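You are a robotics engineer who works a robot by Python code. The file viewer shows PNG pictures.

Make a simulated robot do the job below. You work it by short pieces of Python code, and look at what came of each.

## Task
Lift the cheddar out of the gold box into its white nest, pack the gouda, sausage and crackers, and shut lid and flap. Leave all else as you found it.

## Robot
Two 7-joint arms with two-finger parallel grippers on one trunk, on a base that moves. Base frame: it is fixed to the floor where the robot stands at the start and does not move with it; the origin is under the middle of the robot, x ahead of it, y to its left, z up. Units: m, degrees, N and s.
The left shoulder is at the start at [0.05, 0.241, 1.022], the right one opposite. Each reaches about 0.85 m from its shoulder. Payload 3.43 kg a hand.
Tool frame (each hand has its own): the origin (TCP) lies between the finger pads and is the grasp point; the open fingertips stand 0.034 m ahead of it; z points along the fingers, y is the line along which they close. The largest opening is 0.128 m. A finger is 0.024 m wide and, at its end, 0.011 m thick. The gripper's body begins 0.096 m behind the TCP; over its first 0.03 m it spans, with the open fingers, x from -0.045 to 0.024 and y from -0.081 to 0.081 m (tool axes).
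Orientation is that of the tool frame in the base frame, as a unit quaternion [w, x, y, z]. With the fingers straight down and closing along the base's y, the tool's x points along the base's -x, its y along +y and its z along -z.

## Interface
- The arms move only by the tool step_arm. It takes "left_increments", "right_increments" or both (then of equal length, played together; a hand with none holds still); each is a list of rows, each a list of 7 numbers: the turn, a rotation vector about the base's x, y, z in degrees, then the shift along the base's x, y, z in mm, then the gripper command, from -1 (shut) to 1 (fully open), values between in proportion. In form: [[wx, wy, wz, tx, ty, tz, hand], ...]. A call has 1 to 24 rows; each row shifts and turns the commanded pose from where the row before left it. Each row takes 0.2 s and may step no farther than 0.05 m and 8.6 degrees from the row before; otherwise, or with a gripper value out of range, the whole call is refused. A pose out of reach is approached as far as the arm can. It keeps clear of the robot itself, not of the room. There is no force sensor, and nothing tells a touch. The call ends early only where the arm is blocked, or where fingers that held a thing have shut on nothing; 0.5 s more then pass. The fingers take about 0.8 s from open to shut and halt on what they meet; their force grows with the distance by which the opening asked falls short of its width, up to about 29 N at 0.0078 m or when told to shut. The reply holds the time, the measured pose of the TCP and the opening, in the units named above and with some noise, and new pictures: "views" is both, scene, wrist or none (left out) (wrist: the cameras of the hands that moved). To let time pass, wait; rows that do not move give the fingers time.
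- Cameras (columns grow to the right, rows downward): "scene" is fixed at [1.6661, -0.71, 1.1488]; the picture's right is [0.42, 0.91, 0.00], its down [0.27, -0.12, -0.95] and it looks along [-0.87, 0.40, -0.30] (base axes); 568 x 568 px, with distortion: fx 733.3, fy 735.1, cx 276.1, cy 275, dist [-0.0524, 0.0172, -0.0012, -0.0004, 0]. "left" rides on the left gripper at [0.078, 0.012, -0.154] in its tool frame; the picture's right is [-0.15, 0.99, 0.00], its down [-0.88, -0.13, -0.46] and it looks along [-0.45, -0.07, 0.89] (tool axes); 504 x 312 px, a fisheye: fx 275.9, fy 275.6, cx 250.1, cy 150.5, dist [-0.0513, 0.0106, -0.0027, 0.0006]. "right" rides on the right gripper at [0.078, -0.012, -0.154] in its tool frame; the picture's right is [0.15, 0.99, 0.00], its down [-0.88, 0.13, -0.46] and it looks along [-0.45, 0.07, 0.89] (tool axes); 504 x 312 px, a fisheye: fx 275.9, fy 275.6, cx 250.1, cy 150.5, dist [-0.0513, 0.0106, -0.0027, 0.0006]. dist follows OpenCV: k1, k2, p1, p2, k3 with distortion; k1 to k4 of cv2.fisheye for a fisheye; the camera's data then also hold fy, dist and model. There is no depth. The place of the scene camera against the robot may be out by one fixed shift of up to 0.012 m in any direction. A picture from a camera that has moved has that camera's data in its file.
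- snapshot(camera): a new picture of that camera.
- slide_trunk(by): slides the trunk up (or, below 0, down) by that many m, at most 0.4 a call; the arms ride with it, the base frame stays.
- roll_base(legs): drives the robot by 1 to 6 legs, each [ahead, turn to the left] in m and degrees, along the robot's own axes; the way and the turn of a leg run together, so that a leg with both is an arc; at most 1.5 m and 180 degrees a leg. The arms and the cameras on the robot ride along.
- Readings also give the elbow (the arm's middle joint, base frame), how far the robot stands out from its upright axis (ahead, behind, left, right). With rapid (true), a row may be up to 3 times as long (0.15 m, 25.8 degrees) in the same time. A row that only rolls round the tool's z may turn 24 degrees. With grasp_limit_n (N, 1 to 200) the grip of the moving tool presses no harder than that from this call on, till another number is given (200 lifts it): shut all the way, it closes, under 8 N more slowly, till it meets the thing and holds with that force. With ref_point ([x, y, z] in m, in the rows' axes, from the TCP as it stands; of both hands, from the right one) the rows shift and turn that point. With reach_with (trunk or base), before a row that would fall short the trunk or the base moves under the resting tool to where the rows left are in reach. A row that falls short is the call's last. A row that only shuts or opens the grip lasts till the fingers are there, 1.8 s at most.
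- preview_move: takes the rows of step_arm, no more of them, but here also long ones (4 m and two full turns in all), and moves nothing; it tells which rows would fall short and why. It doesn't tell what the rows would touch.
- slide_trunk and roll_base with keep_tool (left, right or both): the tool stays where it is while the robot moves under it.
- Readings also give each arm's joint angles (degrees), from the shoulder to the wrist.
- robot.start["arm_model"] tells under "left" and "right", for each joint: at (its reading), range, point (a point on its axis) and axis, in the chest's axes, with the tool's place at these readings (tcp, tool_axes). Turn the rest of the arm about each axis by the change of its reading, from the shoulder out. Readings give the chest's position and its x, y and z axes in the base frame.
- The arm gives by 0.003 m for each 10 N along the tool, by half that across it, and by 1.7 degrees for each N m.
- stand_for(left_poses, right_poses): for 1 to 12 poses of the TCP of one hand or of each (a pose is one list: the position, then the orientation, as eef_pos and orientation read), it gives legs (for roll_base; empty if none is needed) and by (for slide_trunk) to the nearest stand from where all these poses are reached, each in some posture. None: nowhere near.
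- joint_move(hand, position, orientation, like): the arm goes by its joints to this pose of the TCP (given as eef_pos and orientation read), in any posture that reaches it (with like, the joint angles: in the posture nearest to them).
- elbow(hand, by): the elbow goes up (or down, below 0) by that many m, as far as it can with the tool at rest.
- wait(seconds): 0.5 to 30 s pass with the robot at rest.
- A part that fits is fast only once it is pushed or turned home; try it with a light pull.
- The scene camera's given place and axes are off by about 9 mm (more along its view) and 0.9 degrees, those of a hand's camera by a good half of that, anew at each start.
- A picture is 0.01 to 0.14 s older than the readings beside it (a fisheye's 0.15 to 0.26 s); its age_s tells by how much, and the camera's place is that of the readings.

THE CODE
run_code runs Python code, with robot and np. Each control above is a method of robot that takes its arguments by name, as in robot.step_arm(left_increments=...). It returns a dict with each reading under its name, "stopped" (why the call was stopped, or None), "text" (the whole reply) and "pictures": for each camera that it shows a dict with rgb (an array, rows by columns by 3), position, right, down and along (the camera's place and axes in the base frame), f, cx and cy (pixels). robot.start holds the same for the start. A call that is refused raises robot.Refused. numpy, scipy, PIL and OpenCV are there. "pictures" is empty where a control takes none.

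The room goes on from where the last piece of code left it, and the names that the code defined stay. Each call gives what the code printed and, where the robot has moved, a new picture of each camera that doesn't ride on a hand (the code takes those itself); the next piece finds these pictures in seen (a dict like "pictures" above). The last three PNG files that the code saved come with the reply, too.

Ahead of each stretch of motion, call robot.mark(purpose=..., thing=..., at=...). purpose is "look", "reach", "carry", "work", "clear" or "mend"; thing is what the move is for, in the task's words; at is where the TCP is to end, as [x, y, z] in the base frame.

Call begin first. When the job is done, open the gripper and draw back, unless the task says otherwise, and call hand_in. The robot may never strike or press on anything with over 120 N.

Request:
begin()

```text
The code runs in /workdir/runs/start0.
time_s: 0.0
left_eef_pos: [0.4396, -0.0091, 1.102]
left_orientation: [0.0, -0.001, 1.0, -0.001]
left_grip_width: 0.1281
left_joint angles: [125.0, 0.1, -82.1, 54.5, 116.3, -115.2, 63.0]
left_elbow: [0.3046, 0.2219, 1.2002]
right_eef_pos: [0.3146, -0.3069, 1.0271]
right_orientation: [0.0, 0.0, 1.0, -0.001]
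right_grip_width: 0.128
right_joint angles: [0.9, 131.0, 26.6, 114.4, 138.0, -92.8, 35.4]
right_elbow: [0.0646, -0.4677, 1.2301]
trunk travel left (down, up): [-0.193, 0.208]
robot x, y, heading: [0.0035, -0.0007, 0.3]
stands out: [0.486, 0.28, 0.292, 0.544]
chest position: [-0.0005, 0.0002, 1.0222]
chest axes: [[1.0, 0.0, 0.0], [0.0, 1.0, 0.0], [0.0, 0.0, 1.0]]
at 0 s; pictures: scene
```

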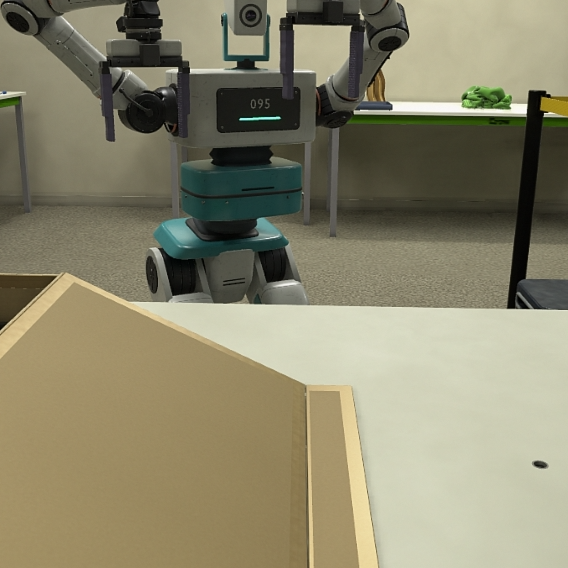

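```python
from PIL import Image
import cv2, json
print({k:(v if k not in('pictures','text') else None) for k,v in robot.start.items()})
def save(p,name,s=2):
    im=Image.fromarray(p['rgb']); im=im.resize((im.width*s,im.height*s),Image.LANCZOS); im.save(name)
for c in ['left','right']:
    r=robot.snapshot(camera=c); p=r['pictures'][c]; save(p,c+'.png'); print({k:v for k,v in p.items() if k!='rgb'})
    globals()['p0'+c]=p
save(robot.start['pictures']['scene'],'scene.png')
```

```text
{'stopped': None, 'text': None, 'time_s': 0.0, 'left_eef_pos': [0.4396, -0.0091, 1.102], 'left_orientation': [0.0, -0.001, 1.0, -0.001], 'left_grip_width': 0.1281, 'left_joint angles': [125.0, 0.1, -82.1, 54.5, 116.3, -115.2, 63.0], 'left_elbow': [0.3046, 0.2219, 1.2002], 'right_eef_pos': [0.3146, -0.3069, 1.0271], 'right_orientation': [0.0, 0.0, 1.0, -0.001], 'right_grip_width': 0.128, 'right_joint angles': [0.9, 131.0, 26.6, 114.4, 138.0, -92.8, 35.4], 'right_elbow': [0.0646, -0.4677, 1.2301], 'trunk travel left (down, up)': [-0.193, 0.208], 'robot x, y, heading': [0.0035, -0.0007, 0.3], 'stands out': [0.486, 0.28, 0.292, 0.544], 'chest position': [-0.0005, 0.0002, 1.0222], 'chest axes': [[1.0, 0.0, 0.0], [0.0, 1.0, 0.0], [0.0, 0.0, 1.0]], 'pictures': None, 'arm_model': {'left': {'at': [124.96, 0.13, -82.08, 54.54, 116.27, -115.17, 62.95], 'range': [[-66.0, 170.0], [-23.0, 147.0], [-147.0, 147.0], [2.0, 144.0], [-164.0, 164.0], [-115.0, 115.0], [-172.0, 172.0]], 'point': [[0.05, 0.1768, 0.0], [0.05, 0.2412, 0.0], [0.1262, 0.2414, 0.0533], [0.3025, 0.2221, 0.1799], [0.3564, 0.1563, 0.2288], [0.4406, -0.008, 0.3156], [0.4406, -0.008, 0.2606]], 'axis': [[0.0, -1.0, 0.0], [-0.573, 0.0, 0.8196], [-0.8196, -0.0023, -0.573], [0.5678, -0.1379, -0.8115], [-0.4127, 0.8054, -0.4255], [-0.89, -0.4559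, 0.0002], [0.0, 0.0003, 1.0]], 'slides': [False, False, False, False, False, False, False], 'tcp': [0.4406, -0.0081, 0.0796], 'tool_axes': [[-1.0, -0.0013, 0.0], [-0.0013, 1.0, -0.0003], [0.0, -0.0003, -1.0]]}, 'right': {'at': [0.9, 131.02, 26.57, 114.36, 138.04, -92.83, 35.41], 'range': [[-66.0, 170.0], [-23.0, 147.0], [-147.0, 147.0], [2.0, 144.0], [-164.0, 164.0], [-115.0, 115.0], [-172.0, 172.0]], 'point': [[0.05, -0.1767, 0.0], [0.05, -0.2411, 0.0], [0.049, -0.3113, 0.061], [0.0646, -0.4692, 0.2105], [0.1499, -0.4249, 0.2301], [0.3159, -0.3069, 0.2402], [0.316, -0.3069, 0.1852]], 'axis': [[0.0, -1.0, 0.0], [-0.9999, 0.0, -0.0157], [-0.0103, -0.7545, 0.6563], [-0.4579, 0.587, 0.6677], [0.814, 0.5787, 0.0495], [0.5794, -0.815, 0.0001], [0.0002, -0.0001, -1.0]], 'slides': [False, False, False, False, False, False, False], 'tcp': [0.316, -0.3069, 0.0042], 'tool_axes': [[-1.0, 0.0001, -0.0002], [0.0001, 1.0, -0.0001], [0.0002, -0.0001, -1.0]]}}}
{'position': array([0.3627, 0.0038, 1.2555]), 'right': array([ 0.1451,  0.9894, -0.0011]), 'down': array([ 0.8804, -0.1286,  0.4565]), 'along': array([ 0.4515, -0.0672, -0.8898]), 'f': 275.9, 'cx': 250.1, 'cy': 150.5, 'fy': 275.6, 'dist': array([-0.0513,  0.0106, -0.0027,  0.0006]), 'model': 'fisheye', 'age_s': 0.176}
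{'position': array([ 0.2373, -0.319 ,  1.1789]), 'right': array([-1.474e-01,  9.890e-01,  8.000e-04]), 'down': array([0.8802, 0.1308, 0.4563]), 'along': array([ 0.4512,  0.068 , -0.8899]), 'f': 275.9, 'cx': 250.1, 'cy': 150.5, 'fy': 275.6, 'dist': array([-0.0513,  0.0106, -0.0027,  0.0006]), 'model': 'fisheye', 'age_s': 0.201}
at 0 s; pictures: left.png, right.png, scene.png
```

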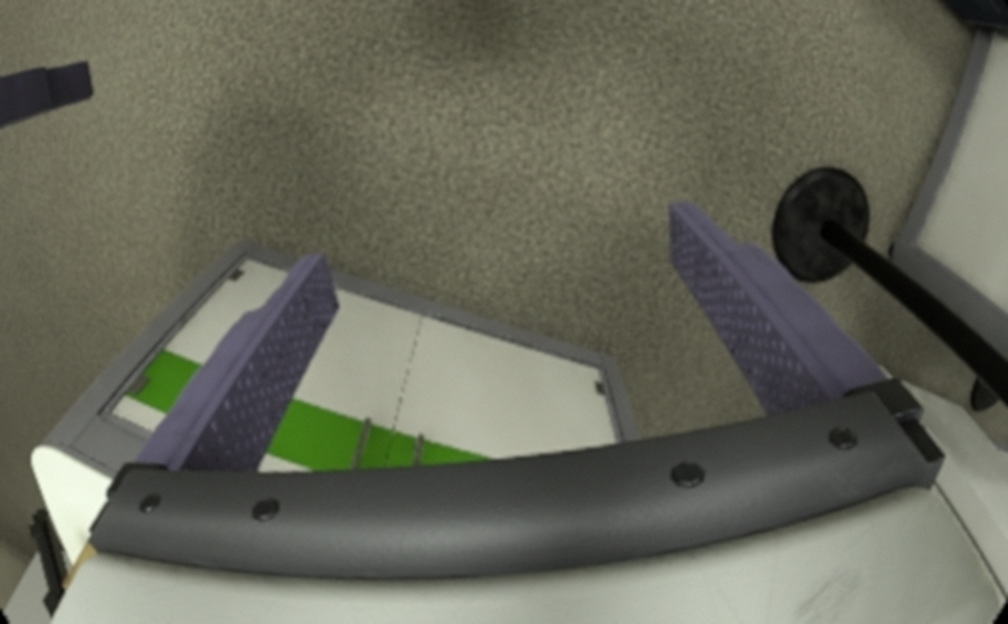

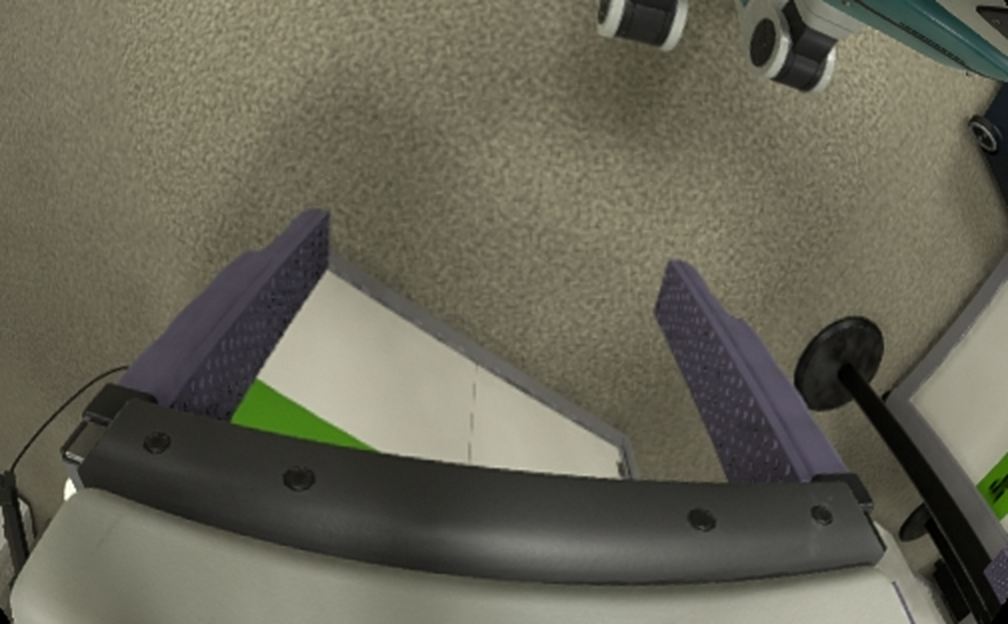

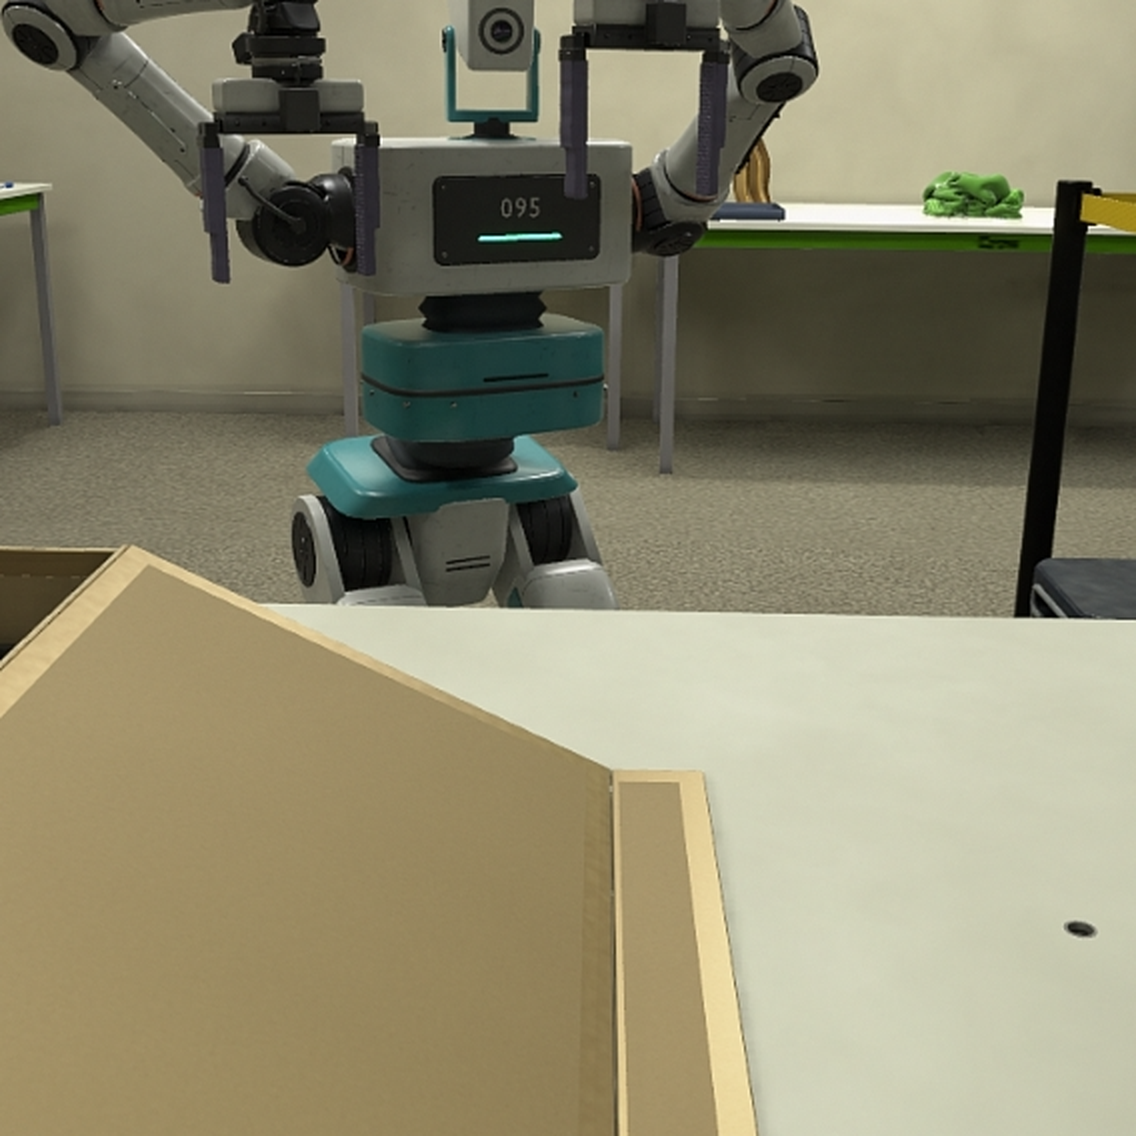

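```python
from scipy.spatial.transform import Rotation as Rot
np.set_printoptions(precision=4,suppress=True)
def Kof(p): return np.array([[p['f'],0,p['cx']],[0,p.get('fy',p['f']),p['cy']],[0,0,1.]])
def Rof(p): return np.array([p['right'],p['down'],p['along']],float).T
def ray(p,u,v):
    pt=np.array([[[u,v]]],float)
    if p.get('model')=='fisheye': n=cv2.fisheye.undistortPoints(pt,Kof(p),np.array(p['dist'],float))
    else: n=cv2.undistortPoints(pt,Kof(p),np.array(p['dist'],float))
    d=Rof(p)@np.array([n[0,0,0],n[0,0,1],1]); return np.array(p['position'],float),d/np.linalg.norm(d)
def onz(p,u,v,z):
    o,d=ray(p,u,v); return o+d*(z-o[2])/d[2]
def proj(p,X):
    X=np.atleast_2d(np.array(X,float)); c=(X-np.array(p['position']))@Rof(p)
    if p.get('model')=='fisheye':
        r=np.hypot(c[:,0],c[:,1]); th=np.arctan2(r,c[:,2]); k=p['dist']
        td=th*(1+k[0]*th**2+k[1]*th**4+k[2]*th**6+k[3]*th**8); r=np.maximum(r,1e-12)
        return np.stack([p['cx']+p['f']*td*c[:,0]/r,p['cy']+p['fy']*td*c[:,1]/r],1)
    return cv2.projectPoints(c,np.zeros(3),np.zeros(3),Kof(p),np.array(p['dist'],float))[0][:,0]
def tri(obs):
    A=np.zeros((3,3));b=np.zeros(3);rs=[ray(*o) for o in obs]
    for o,d in rs:
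        M=np.eye(3)-np.outer(d,d);A+=M;b+=M@o
    X=np.linalg.solve(A,b); return X,[round(float(np.linalg.norm(np.cross(X-o,d))),4) for o,d in rs]
S0=robot.start['pictures']['scene']; print({k:v for k,v in S0.items() if k!='rgb'})
print('cab floor corners L',onz(p0left,122,122,0),onz(p0left,304,176,0))
print('R',onz(p0right,165,129,0),onz(p0right,314,217,0))
print(tri([(p0left,122,122),(p0right,165,129)]),tri([(p0left,304,176),(p0right,314,217)]))
print('post',onz(p0left,411,112,0.02),onz(p0right,420,181,0.02))
for z in(0.7,0.75,0.8,0.85,0.9):
    print(z,'tabcorner',onz(p0left,17,225,z),'edge',onz(S0,135,302,z),onz(S0,567,310,z),'flap',onz(S0,352,386,z),onz(S0,378,567,z),onz(S0,306,385,z))
```

```text
{'position': array([ 1.6661, -0.71  ,  1.1488]), 'right': array([0.4208, 0.9071, 0.    ]), 'down': array([ 0.2693, -0.1249, -0.9549]), 'along': array([-0.8662,  0.4018, -0.2969]), 'f': 733.3, 'cx': 276.1, 'cy': 275.0, 'fy': 735.1, 'dist': array([-0.0524,  0.0172, -0.0012, -0.0004,  0.    ]), 'model': 'radial', 'age_s': 0.031}
cab floor corners L [ 0.7331 -0.739   0.    ] [1.1977 0.178  0.    ]
R [ 0.7803 -0.6498  0.    ] [1.2076 0.1992 0.    ]
(array([ 0.6485, -0.5695,  0.2864]), [0.0001, 0.0001]) (array([1.151 , 0.1685, 0.0695]), [0.0005, 0.0005])
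post [0.8835 0.8066 0.02  ] [0.8787 0.8083 0.02  ]
0.7 tabcorner [ 0.8533 -1.0674  0.7   ] edge [ 0.3992 -0.4095  0.7   ] [0.7699 0.283  0.7   ] flap [ 0.8713 -0.2251  0.7   ] [ 1.2049 -0.3939  0.7   ] [ 0.8414 -0.2815  0.7   ]
0.75 tabcorner [ 0.8092 -0.971   0.75  ] edge [ 0.5404 -0.443   0.75  ] [0.8697 0.1724 0.75  ] flap [ 0.9598 -0.2791  0.75  ] [ 1.2563 -0.4292  0.75  ] [ 0.9333 -0.3293  0.75  ]
0.8 tabcorner [ 0.765  -0.8746  0.8   ] edge [ 0.6815 -0.4765  0.8   ] [0.9696 0.0617 0.8   ] flap [ 1.0484 -0.3331  0.8   ] [ 1.3077 -0.4644  0.8   ] [ 1.0252 -0.377   0.8   ]
0.85 tabcorner [ 0.7208 -0.7782  0.85  ] edge [ 0.8227 -0.51    0.85  ] [ 1.0694 -0.0489  0.85  ] flap [ 1.1369 -0.3871  0.85  ] [ 1.3591 -0.4996  0.85  ] [ 1.117  -0.4247  0.85  ]
0.9 tabcorner [ 0.6767 -0.6817  0.9   ] edge [ 0.9638 -0.5434  0.9   ] [ 1.1693 -0.1595  0.9   ] flap [ 1.2255 -0.4412  0.9   ] [ 1.4104 -0.5348  0.9   ] [ 1.2089 -0.4725  0.9   ]
at 0 s; pictures: none, as the robot has not moved
```

```python
def crop(p,x0,y0,x1,y1,name,s=6,grid=0):
    im=Image.fromarray(p['rgb'][y0:y1,x0:x1]).resize(((x1-x0)*s,(y1-y0)*s),Image.BICUBIC)
    a=np.array(im)
    if grid:
        for x in range((x0//grid+1)*grid,x1,grid):
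            X=int((x-x0+.5)*s); cv2.line(a,(X,0),(X,10),(255,0,0),1); cv2.putText(a,str(x),(X-12,22),0,0.4,(255,0,0),1)
        for y in range((y0//grid+1)*grid,y1,grid):
            Y=int((y-y0+.5)*s); cv2.line(a,(0,Y),(10,Y),(255,0,0),1); cv2.putText(a,str(y),(12,Y+4),0,0.4,(255,0,0),1)
    Image.fromarray(a).save(name)
crop(p0left,0,110,170,312,'a.png',5,20); crop(p0right,0,150,170,312,'b.png',5,20)
for z in (0.9,0.92,0.94): print(onz(S0,66,272,z),onz(S0,0,329,z),onz(S0,0,273,z))
```

```text
[ 0.8271 -0.59    0.9   ] [ 0.9856 -0.6772  0.9   ] [ 0.7988 -0.6608  0.9   ]
[ 0.8946 -0.5996  0.92  ] [ 1.0403 -0.6798  0.92  ] [ 0.8685 -0.6647  0.92  ]
[ 0.962  -0.6093  0.94  ] [ 1.095  -0.6824  0.94  ] [ 0.9383 -0.6687  0.94  ]
at 0 s; pictures: a.png, b.png
```

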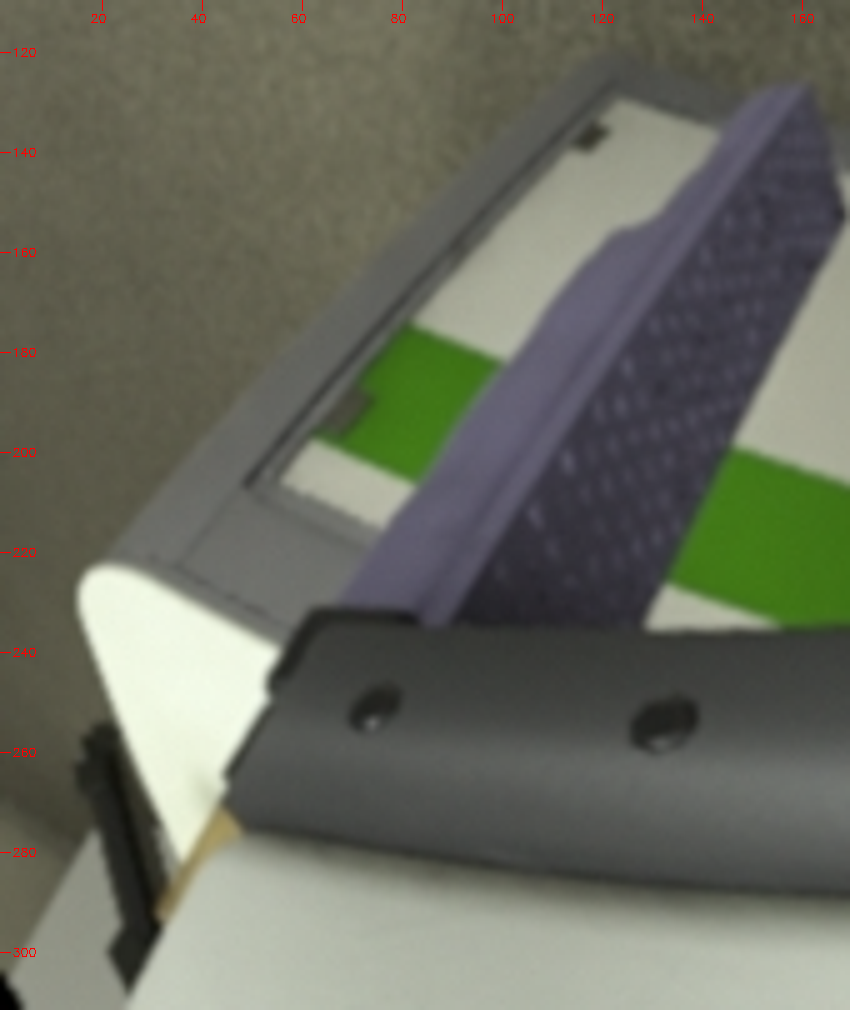

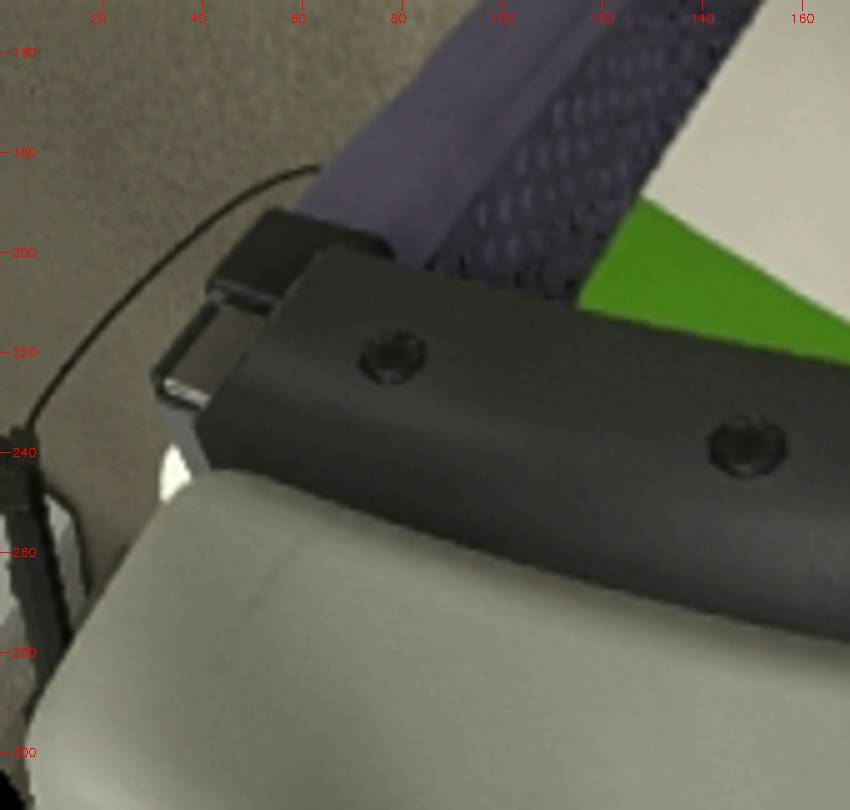

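```python
st=dict(robot.start)
def q2R(q): return Rot.from_quat([q[1],q[2],q[3],q[0]])
def R2q(R): x,y,z,w=R.as_quat(); return [float(w),float(x),float(y),float(z)]
def pose(h): return np.array(st[h+'_eef_pos']),q2R(st[h+'_orientation'])
DOWN=Rot.from_matrix(np.diag([-1.,1,-1]))
def Rz(a): return Rot.from_euler('z',a,degrees=True)
def Ry(a): return Rot.from_euler('y',a,degrees=True)
def Rx(a): return Rot.from_euler('x',a,degrees=True)
grip={'left':1.0,'right':1.0}
def g_of(w): return float(np.clip(w/0.064-1,-1,1))
def upd(r,show=True):
    st.update({k:v for k,v in r.items()})
    if show:
        print('t',r['time_s'],'stopped',r['stopped'])
        for h in('left','right'):
            print(h,r[h+'_eef_pos'],r[h+'_orientation'],'w',r[h+'_grip_width'],'q',r[h+'_joint angles'],'elb',r[h+'_elbow'])
        print('base',r['robot x, y, heading'],'chest',r['chest position'])
    return r
def seg_rows(p0,R0,g0,p1,R1,g1,v=0.04,w=7.5,nmin=1):
    d=np.array(p1)-p0; rv=(R1*R0.inv()).as_rotvec(degrees=True)
    n=max(nmin,int(np.ceil(np.linalg.norm(d)/v)),int(np.ceil(np.linalg.norm(rv)/w)))
    return [list(map(float,list(rv/n)+list(d/n*1000)+[g0+(g1-g0)*(i+1)/n])) for i in range(n)]
def plan(h,wps,start=None):
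    p,R=start or pose(h); g=grip[h]; rows=[]
    for wp in wps:
        p1=np.array(wp.get('p',p),float); R1=wp.get('R',R); g1=wp.get('g',g)
        rows+=seg_rows(p,R,g,p1,R1,g1,wp.get('v',0.04),wp.get('w',7.5),wp.get('n',1)); p,R,g=p1,R1,g1
    return rows
def prev(h,wps):
    rows=plan(h,[dict(w,v=9,w=170) for w in wps]); r=robot.preview_move(**{h+'_increments':rows}); print(r['text']); return r
def go(h,wps,**kw):
    rows=plan(h,wps)
    for i in range(0,len(rows),24):
        r=robot.step_arm(**{h+'_increments':rows[i:i+24]},**kw); grip[h]=rows[i:i+24][-1][6]
        if r['stopped']: break
    return upd(r)
pics={}
def snap(c,name,s=2):
    p=robot.snapshot(camera=c)['pictures'][c]; pics[name]=p; save(p,name+'.png',s); return p
W=[dict(p=[0.40,-0.36,1.22],R=Rz(-25)*Ry(-38)*DOWN)]
prev('right',W)
```

```text
every row is in reach
at 0 s; pictures: scene
```

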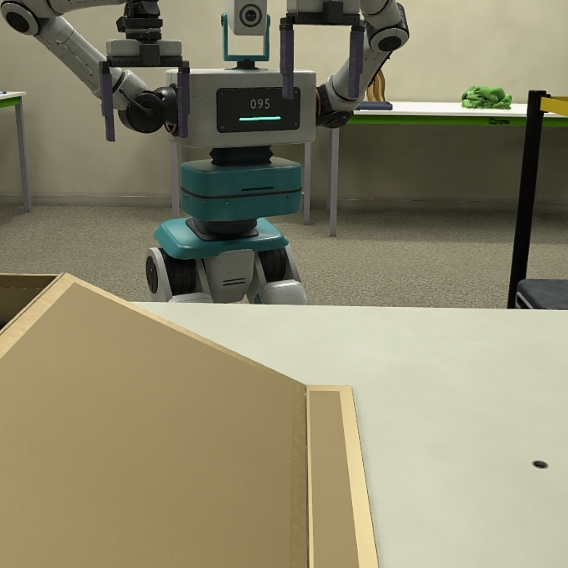

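```python
robot.mark(purpose='look',thing='gold box and table',at=[0.40,-0.36,1.22])
go('right',W); snap('right','r1')
```

```text
t 1.9 stopped None
left [0.4397, -0.0093, 1.1019] [0.0, -0.001, 1.0, -0.001] w 0.1281 q [125.0, 0.1, -82.1, 54.5, 116.3, -115.2, 62.9] elb [0.3014, 0.2219, 1.2045]
right [0.4011, -0.3601, 1.2191] [0.318, 0.205, 0.923, -0.069] w 0.128 q [4.2, 137.7, 39.7, 93.7, 116.5, -93.8, 51.4] elb [0.0481, -0.4413, 1.2621]
base [0.0035, -0.0007, 0.3] chest [-0.0004, 0.0, 1.022]
at 2 s; pictures: scene, r1.png
```

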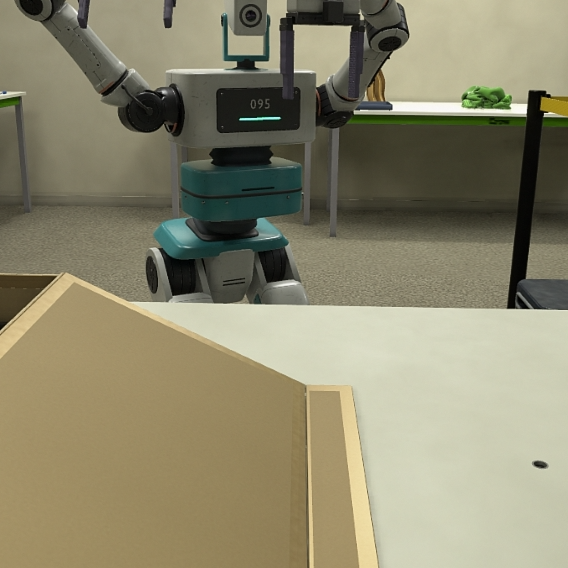

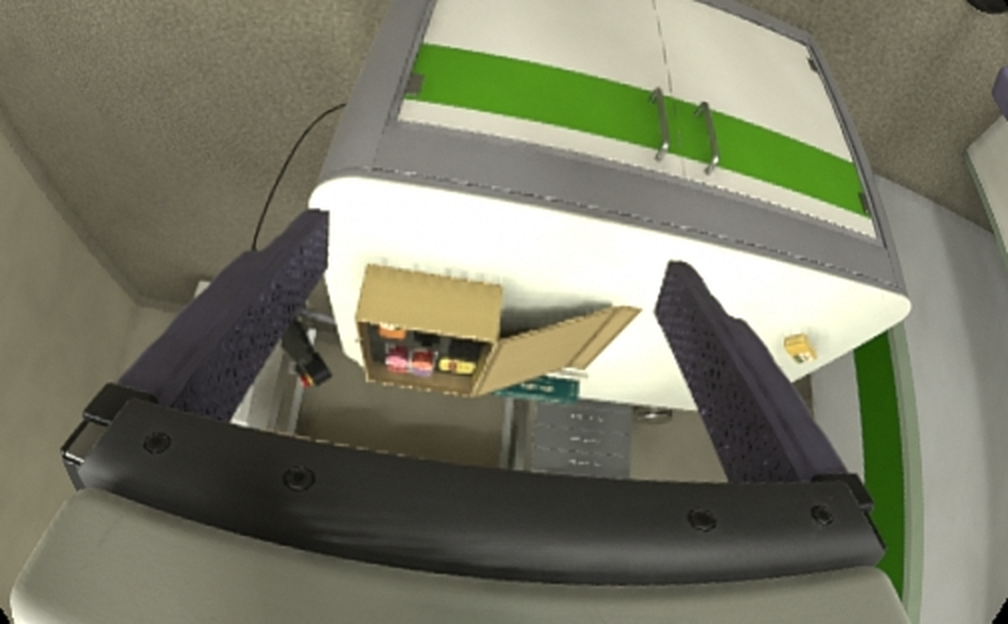

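```python
p=pics['r1']
crop(p,150,110,340,215,'a.png',6,10); crop(p,330,120,470,215,'b.png',7,10)
print('hinge near',tri([(p,249,170),(S0,66,272)]))
print('flap corner',tri([(p,320,154.5),(S0,352,386)]))
print('flap hinge',tri([(p,307,153),(S0,306,385)]))
print('tab corner',tri([(p,160,92),(p0left,17,225)]))
```

```text
hinge near (array([ 1.0571, -0.6136,  0.9646]), [0.0097, 0.0097])
flap corner (array([ 1.1591, -0.3874,  0.8662]), [0.0129, 0.0129])
flap hinge (array([ 1.1451, -0.4302,  0.8669]), [0.0087, 0.0087])
tab corner (array([ 0.7122, -0.7567,  0.863 ]), [0.0022, 0.0022])
at 2 s; pictures: a.png, b.png
```

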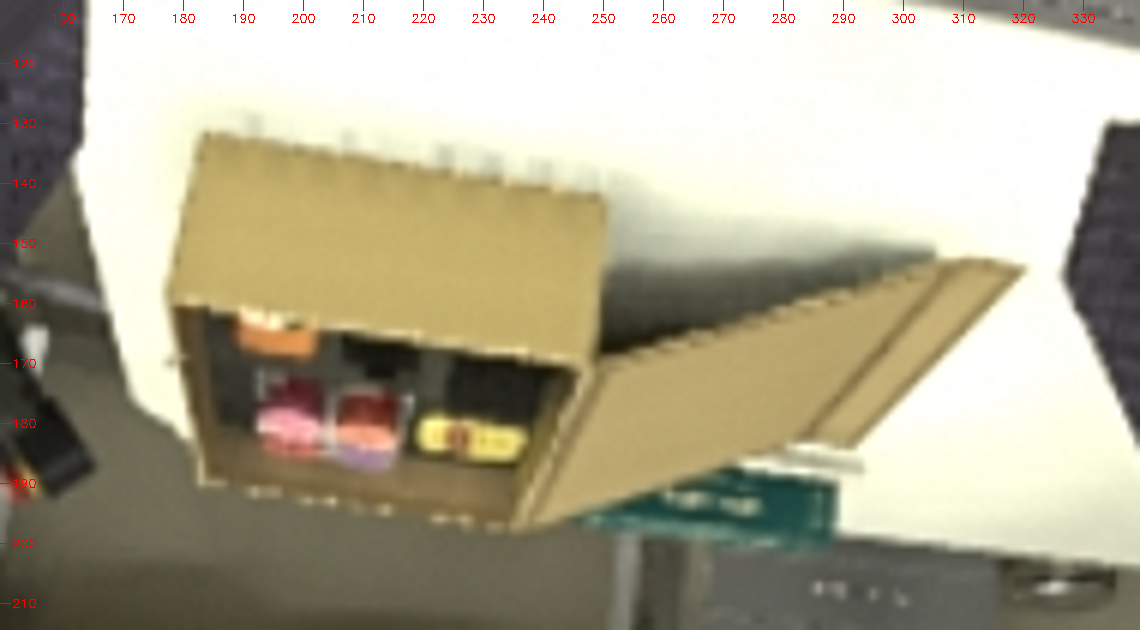

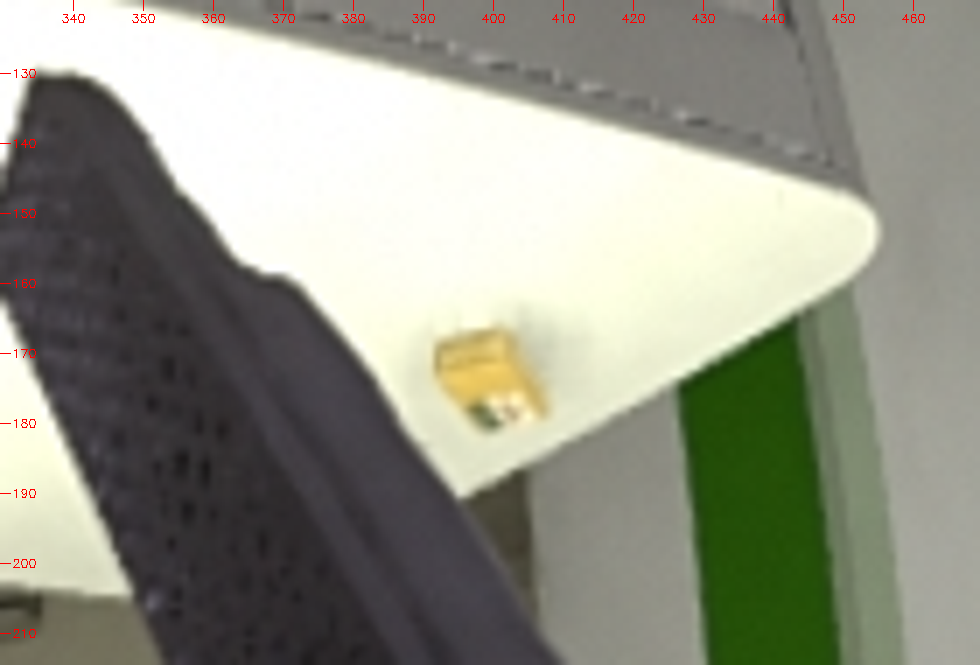

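```python
p=pics['r1'];Z=0.862
for n,(u,v,z) in dict(e1=(180,88,Z),e2=(300,109,Z),e3=(440,145,Z),cL=(455,152,Z),left=(396,190,Z),far1=(300,199,Z),far2=(345,204,Z),right=(165,150,Z),rfar=(173,177,Z),boxb1=(183,131.5,Z),boxb2=(250.5,142,Z),t1=(177,158,.965),t2=(249,170,.965),t3=(236,197,.965),t4=(182.5,190,.965),yel=(398,168,Z),white=(285,186,Z),teal=(288,190,Z),teal2=(288,200,Z),flap=(320,154.5,Z),flap2=(292,184,Z)).items(): print(n,onz(p,u,v,z))
def topview(p,z,c,size,ang,name=None,res=0.001,grid=0.05):
    # image up = heading ang; centre c (xy)
    W_,H_=int(size[0]/res),int(size[1]/res)
    f=np.array([np.cos(np.radians(ang)),np.sin(np.radians(ang))]); l=np.array([-f[1],f[0]])
    jj,ii=np.meshgrid(np.arange(W_),np.arange(H_))
    XY=np.array(c)[None,:2]+((H_/2-ii).ravel()*res)[:,None]*f+((W_/2-jj).ravel()*res)[:,None]*l
    uv=proj(p,np.c_[XY,np.full(len(XY),z)]).astype(np.float32)
    a=cv2.remap(p['rgb'],uv[:,0].reshape(H_,W_),uv[:,1].reshape(H_,W_),cv2.INTER_CUBIC)
    if name: Image.fromarray(a).save(name)
    return a
topview(p,Z,[1.25,-0.4],(1.5,1.1),-27,'a.png',0.0015);
```

```text
e1 [ 0.7176 -0.693   0.862 ]
e2 [ 0.879  -0.4046  0.862 ]
e3 [1.1702 0.0993 0.862 ]
cL [1.2464 0.1999 0.862 ]
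left [1.7006 0.0076 0.862 ]
far1 [ 1.7771 -0.5439  0.862 ]
far2 [ 1.9328 -0.2808  0.862 ]
right [ 1.0593 -0.9746  0.862 ]
rfar [ 1.3628 -1.1339  0.862 ]
boxb1 [ 0.9356 -0.8115  0.862 ]
boxb2 [ 1.0487 -0.6046  0.862 ]
t1 [ 0.9284 -0.8076  0.965 ]
t2 [ 1.0512 -0.6016  0.965 ]
t3 [ 1.3662 -0.7693  0.965 ]
t4 [ 1.2634 -0.9922  0.965 ]
yel [ 1.3725 -0.0433  0.862 ]
white [ 1.5317 -0.5829  0.862 ]
teal [ 1.5986 -0.5805  0.862 ]
teal2 [ 1.7922 -0.6176  0.862 ]
flap [ 1.184  -0.3781  0.862 ]
flap2 [ 1.5048 -0.5426  0.862 ]
at 2 s; pictures: a.png
```

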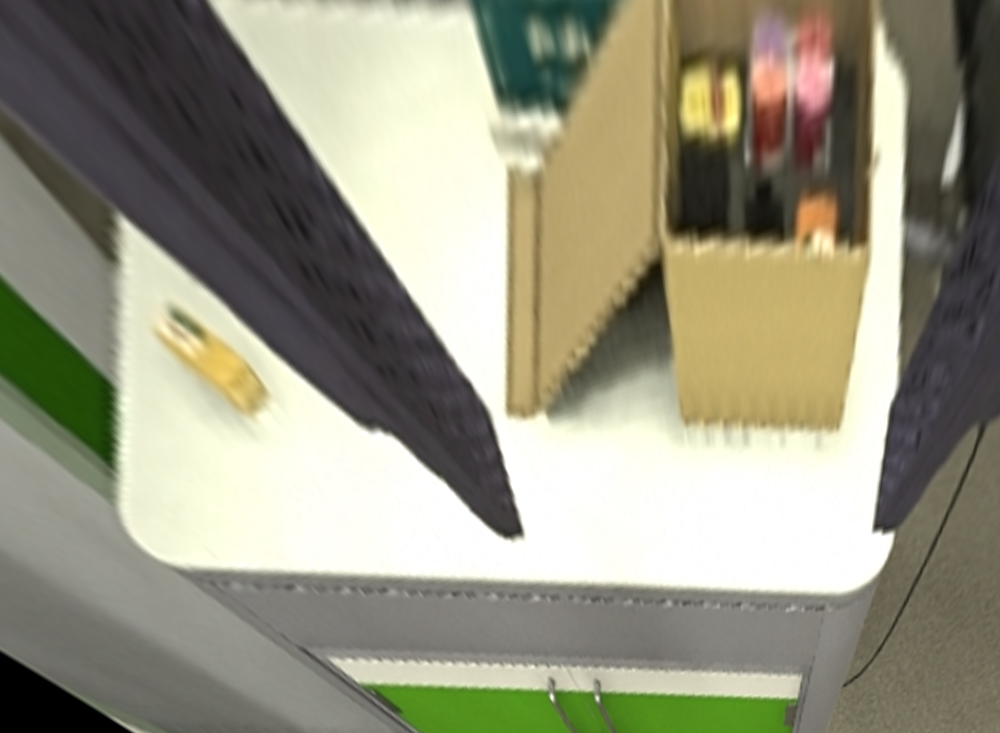

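```python
p=pics['r1']
def persp(p,az,el,fov,name,W_=1000,H_=800,gain=1.0):
    f=W_/2/np.tan(np.radians(fov/2))
    a=np.array([np.cos(np.radians(el))*np.cos(np.radians(az)),np.cos(np.radians(el))*np.sin(np.radians(az)),np.sin(np.radians(el))])
    r=np.array([np.sin(np.radians(az)),-np.cos(np.radians(az)),0]); d=np.cross(a,r)
    jj,ii=np.meshgrid(np.arange(W_),np.arange(H_))
    D=a+((jj.ravel()-W_/2)/f)[:,None]*r+((ii.ravel()-H_/2)/f)[:,None]*d
    uv=proj(p,np.array(p['position'])+D).astype(np.float32)
    im=cv2.remap(p['rgb'],uv[:,0].reshape(H_,W_),uv[:,1].reshape(H_,W_),cv2.INTER_CUBIC)
    if gain!=1: im=(255*(im/255.)**(1/gain)).astype(np.uint8)
    q=dict(rgb=im.copy(),position=p['position'],right=r,down=d,along=a,f=f,fy=f,cx=W_/2,cy=H_/2,dist=np.zeros(5),model='radial')
    for x in range(100,W_,100): cv2.line(im,(x,0),(x,8),(255,0,0),1); cv2.putText(im,str(x),(x-12,20),0,0.4,(255,0,0),1)
    for y in range(100,H_,100): cv2.line(im,(0,y),(8,y),(255,0,0),1); cv2.putText(im,str(y),(10,y+4),0,0.4,(255,0,0),1)
    Image.fromarray(im).save(name); return q
v1=persp(p,-58,-28,80,'a.png',gain=1.3)
v2=persp(p0left,-55,-25,60,'b.png',gain=1.3)
v3=persp(p0right,-60,-35,70,'c.png',gain=1.3)
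```

```text
at 2 s; pictures: a.png, b.png, c.png
```

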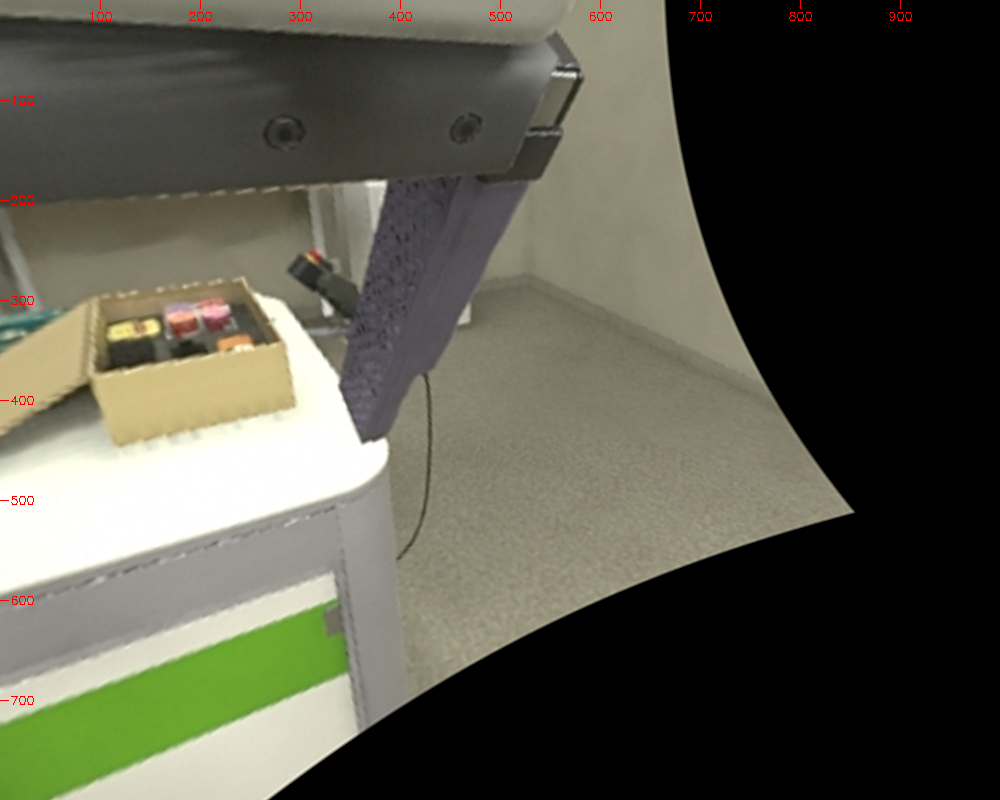

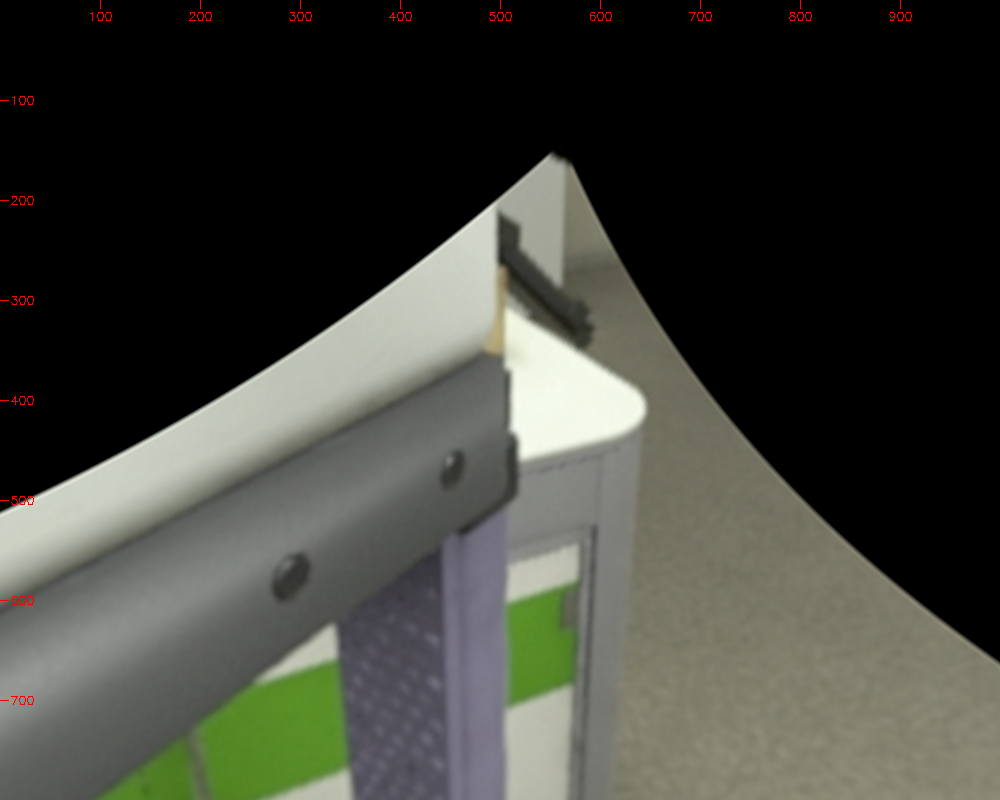

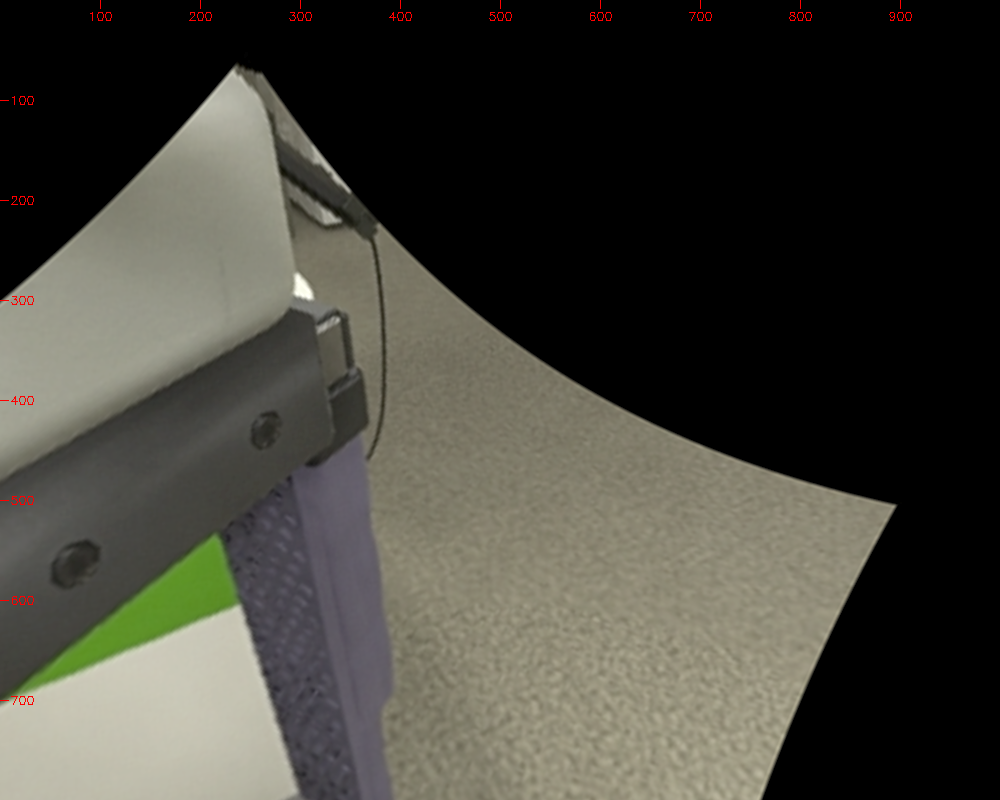

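```python
TA=-29.5
nv=np.array([np.cos(np.radians(TA)),np.sin(np.radians(TA)),0]); uv_=np.array([-nv[1],nv[0],0])
def T(X): X=np.array(X,float); return np.array([X@nv,X@uv_,X[2]])
def B(n,u,z): return n*nv+u*uv_+np.array([0,0,z])
for o in ([(v2,588,335),(v3,373,232)],[(v2,588,340),(v1,426,372)],[(v3,373,235),(v1,426,372)],[(v2,505,225),(v1,335,285)]):
    X,e=tri(o);print(X,T(X),e)
p=pics['r1']
for n,(u,v,z) in dict(e1=(180,88,Z),e2=(300,109,Z),e3=(440,145,Z),cL=(455,152,Z),left=(396,190,Z),far1=(300,199,Z),far2=(345,204,Z),right=(165,150,Z),rfar=(173,177,Z),boxb1=(183,131.5,Z),boxb2=(250.5,142,Z),t1=(177,158,.965),t2=(249,170,.965),t3=(236,197,.965),t4=(182.5,190,.965),yel=(398,168,Z),white=(285,186,Z),teal=(288,190,Z),teal2=(288,200,Z),flap=(320,154.5,Z),flap2=(292,184,Z)).items(): print(n,T(onz(p,u,v,z)))
print('wall corner',T(onz(v1,530,285,0)),'wall',T(onz(v1,760,402,0)),'white cab',T(onz(v1,468,324,0)),'bench leg',T(onz(v1,330,335,0)))
print('hole',T(onz(S0,540,464,Z)))
print(proj(S0,[onz(p,398,168,Z)]))
v4=persp(p,-15,-25,75,'a.png',1200,700)
```

```text
[ 1.0803 -1.3033  0.6828] [ 1.5821 -0.6024  0.6828] [0.0116, 0.0116]
[ 1.0712 -1.284   0.6944] [ 1.5646 -0.5901  0.6944] [0.001, 0.001]
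[ 1.2774 -1.5321  0.5445] [ 1.8663 -0.7044  0.5445] [0.0007, 0.0007]
[ 1.1199 -1.0882  0.9412] [ 1.5106 -0.3957  0.9412] [0.0066, 0.0066]
e1 [ 0.9658 -0.2497  0.862 ]
e2 [0.9643 0.0807 0.862 ]
e3 [0.9696 0.6627 0.862 ]
cL [0.9864 0.7877 0.862 ]
left [1.4764 0.8441 0.862 ]
far1 [1.8146 0.4017 0.862 ]
far2 [1.8205 0.7074 0.862 ]
right [ 1.4019 -0.3266  0.862 ]
rfar [ 1.7445 -0.3159  0.862 ]
boxb1 [ 1.2139 -0.2456  0.862 ]
boxb2 [ 1.2105 -0.0099  0.862 ]
t1 [ 1.2057 -0.2457  0.965 ]
t2 [ 1.2112 -0.0059  0.965 ]
t3 [1.5679 0.0032 0.965 ]
t4 [ 1.5882 -0.2415  0.965 ]
yel [1.2159 0.6382 0.862 ]
white [1.6201 0.2469 0.862 ]
teal [1.6772 0.2819 0.862 ]
teal2 [1.864  0.3449 0.862 ]
flap [1.2167 0.254  0.862 ]
flap2 [1.5769 0.2688 0.862 ]
wall corner [ 3.9664 -2.3386  0.    ] wall [ 1.9218 -2.3394  0.    ] white cab [ 3.4664 -1.5981  0.    ] bench leg [ 3.6877 -0.815   0.    ]
hole [1.3242 0.3561 0.862 ]
[[840.5106 405.5838]]
at 2 s; pictures: a.png
```

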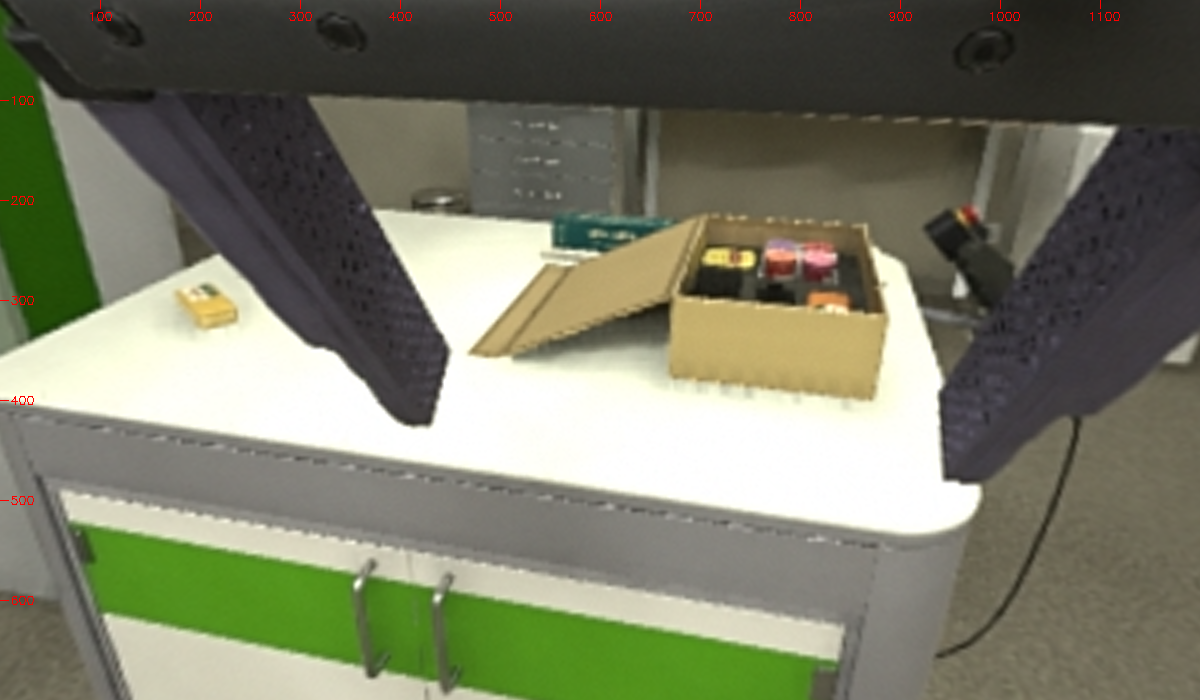

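```python
def simlegs(legs,s=None):
    x,y,h=s or st['robot x, y, heading']; out=[]
    for d,a in legs:
        for i in range(20):
            h+=a/40; x+=d/20*np.cos(np.radians(h)); y+=d/20*np.sin(np.radians(h)); h+=a/40
            t=T([x,y,0]); out.append([t[0],t[1],h-TA])
    return np.array(out)
legs=[[0.15,-86],[1.45,0],[0.5,150]]
o=simlegs(legs); print(o[19::20], np.hypot(o[:,0]-0.965,o[:,1]+0.325).min(), np.hypot(o[:,0]-1.57,o[:,1]+0.62).min())
robot.mark(purpose='reach',thing='gold box',at=[float(x) for x in B(1.65,-0.70,1.22)])
upd(robot.roll_base(legs=legs)); print(T(st['robot x, y, heading'][:2]+[0]),st['robot x, y, heading'][2]-TA, st['stands out'])
snap('right','r2'); snap('left','l2')
```

```text
[[  0.1361  -0.03   -56.2   ]
 [  0.9428  -1.2349 -56.2   ]
 [  1.2923  -1.116   93.8   ]] 0.5250170131054219 0.5684224553637847
t 19.1 stopped None
left [0.7418, -1.1882, 1.1016] [0.0, -0.545, 0.839, -0.001] w 0.1281 q [124.9, 0.1, -81.9, 54.5, 116.1, -115.3, 63.0] elb [0.4743, -1.2218, 1.2006]
right [1.0458, -1.3684, 1.2196] [0.303, -0.334, 0.885, 0.116] w 0.128 q [4.4, 137.6, 39.7, 93.9, 116.5, -93.6, 51.1] elb [0.9763, -1.7254, 1.2588]
base [0.5555, -1.591, 65.5] chest [0.5548, -1.5864, 1.0217]
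[ 1.2669 -1.1112  0.    ] 95.0 [0.486, 0.28, 0.292, 0.516]
at 19 s; pictures: scene, r2.png, l2.png
```

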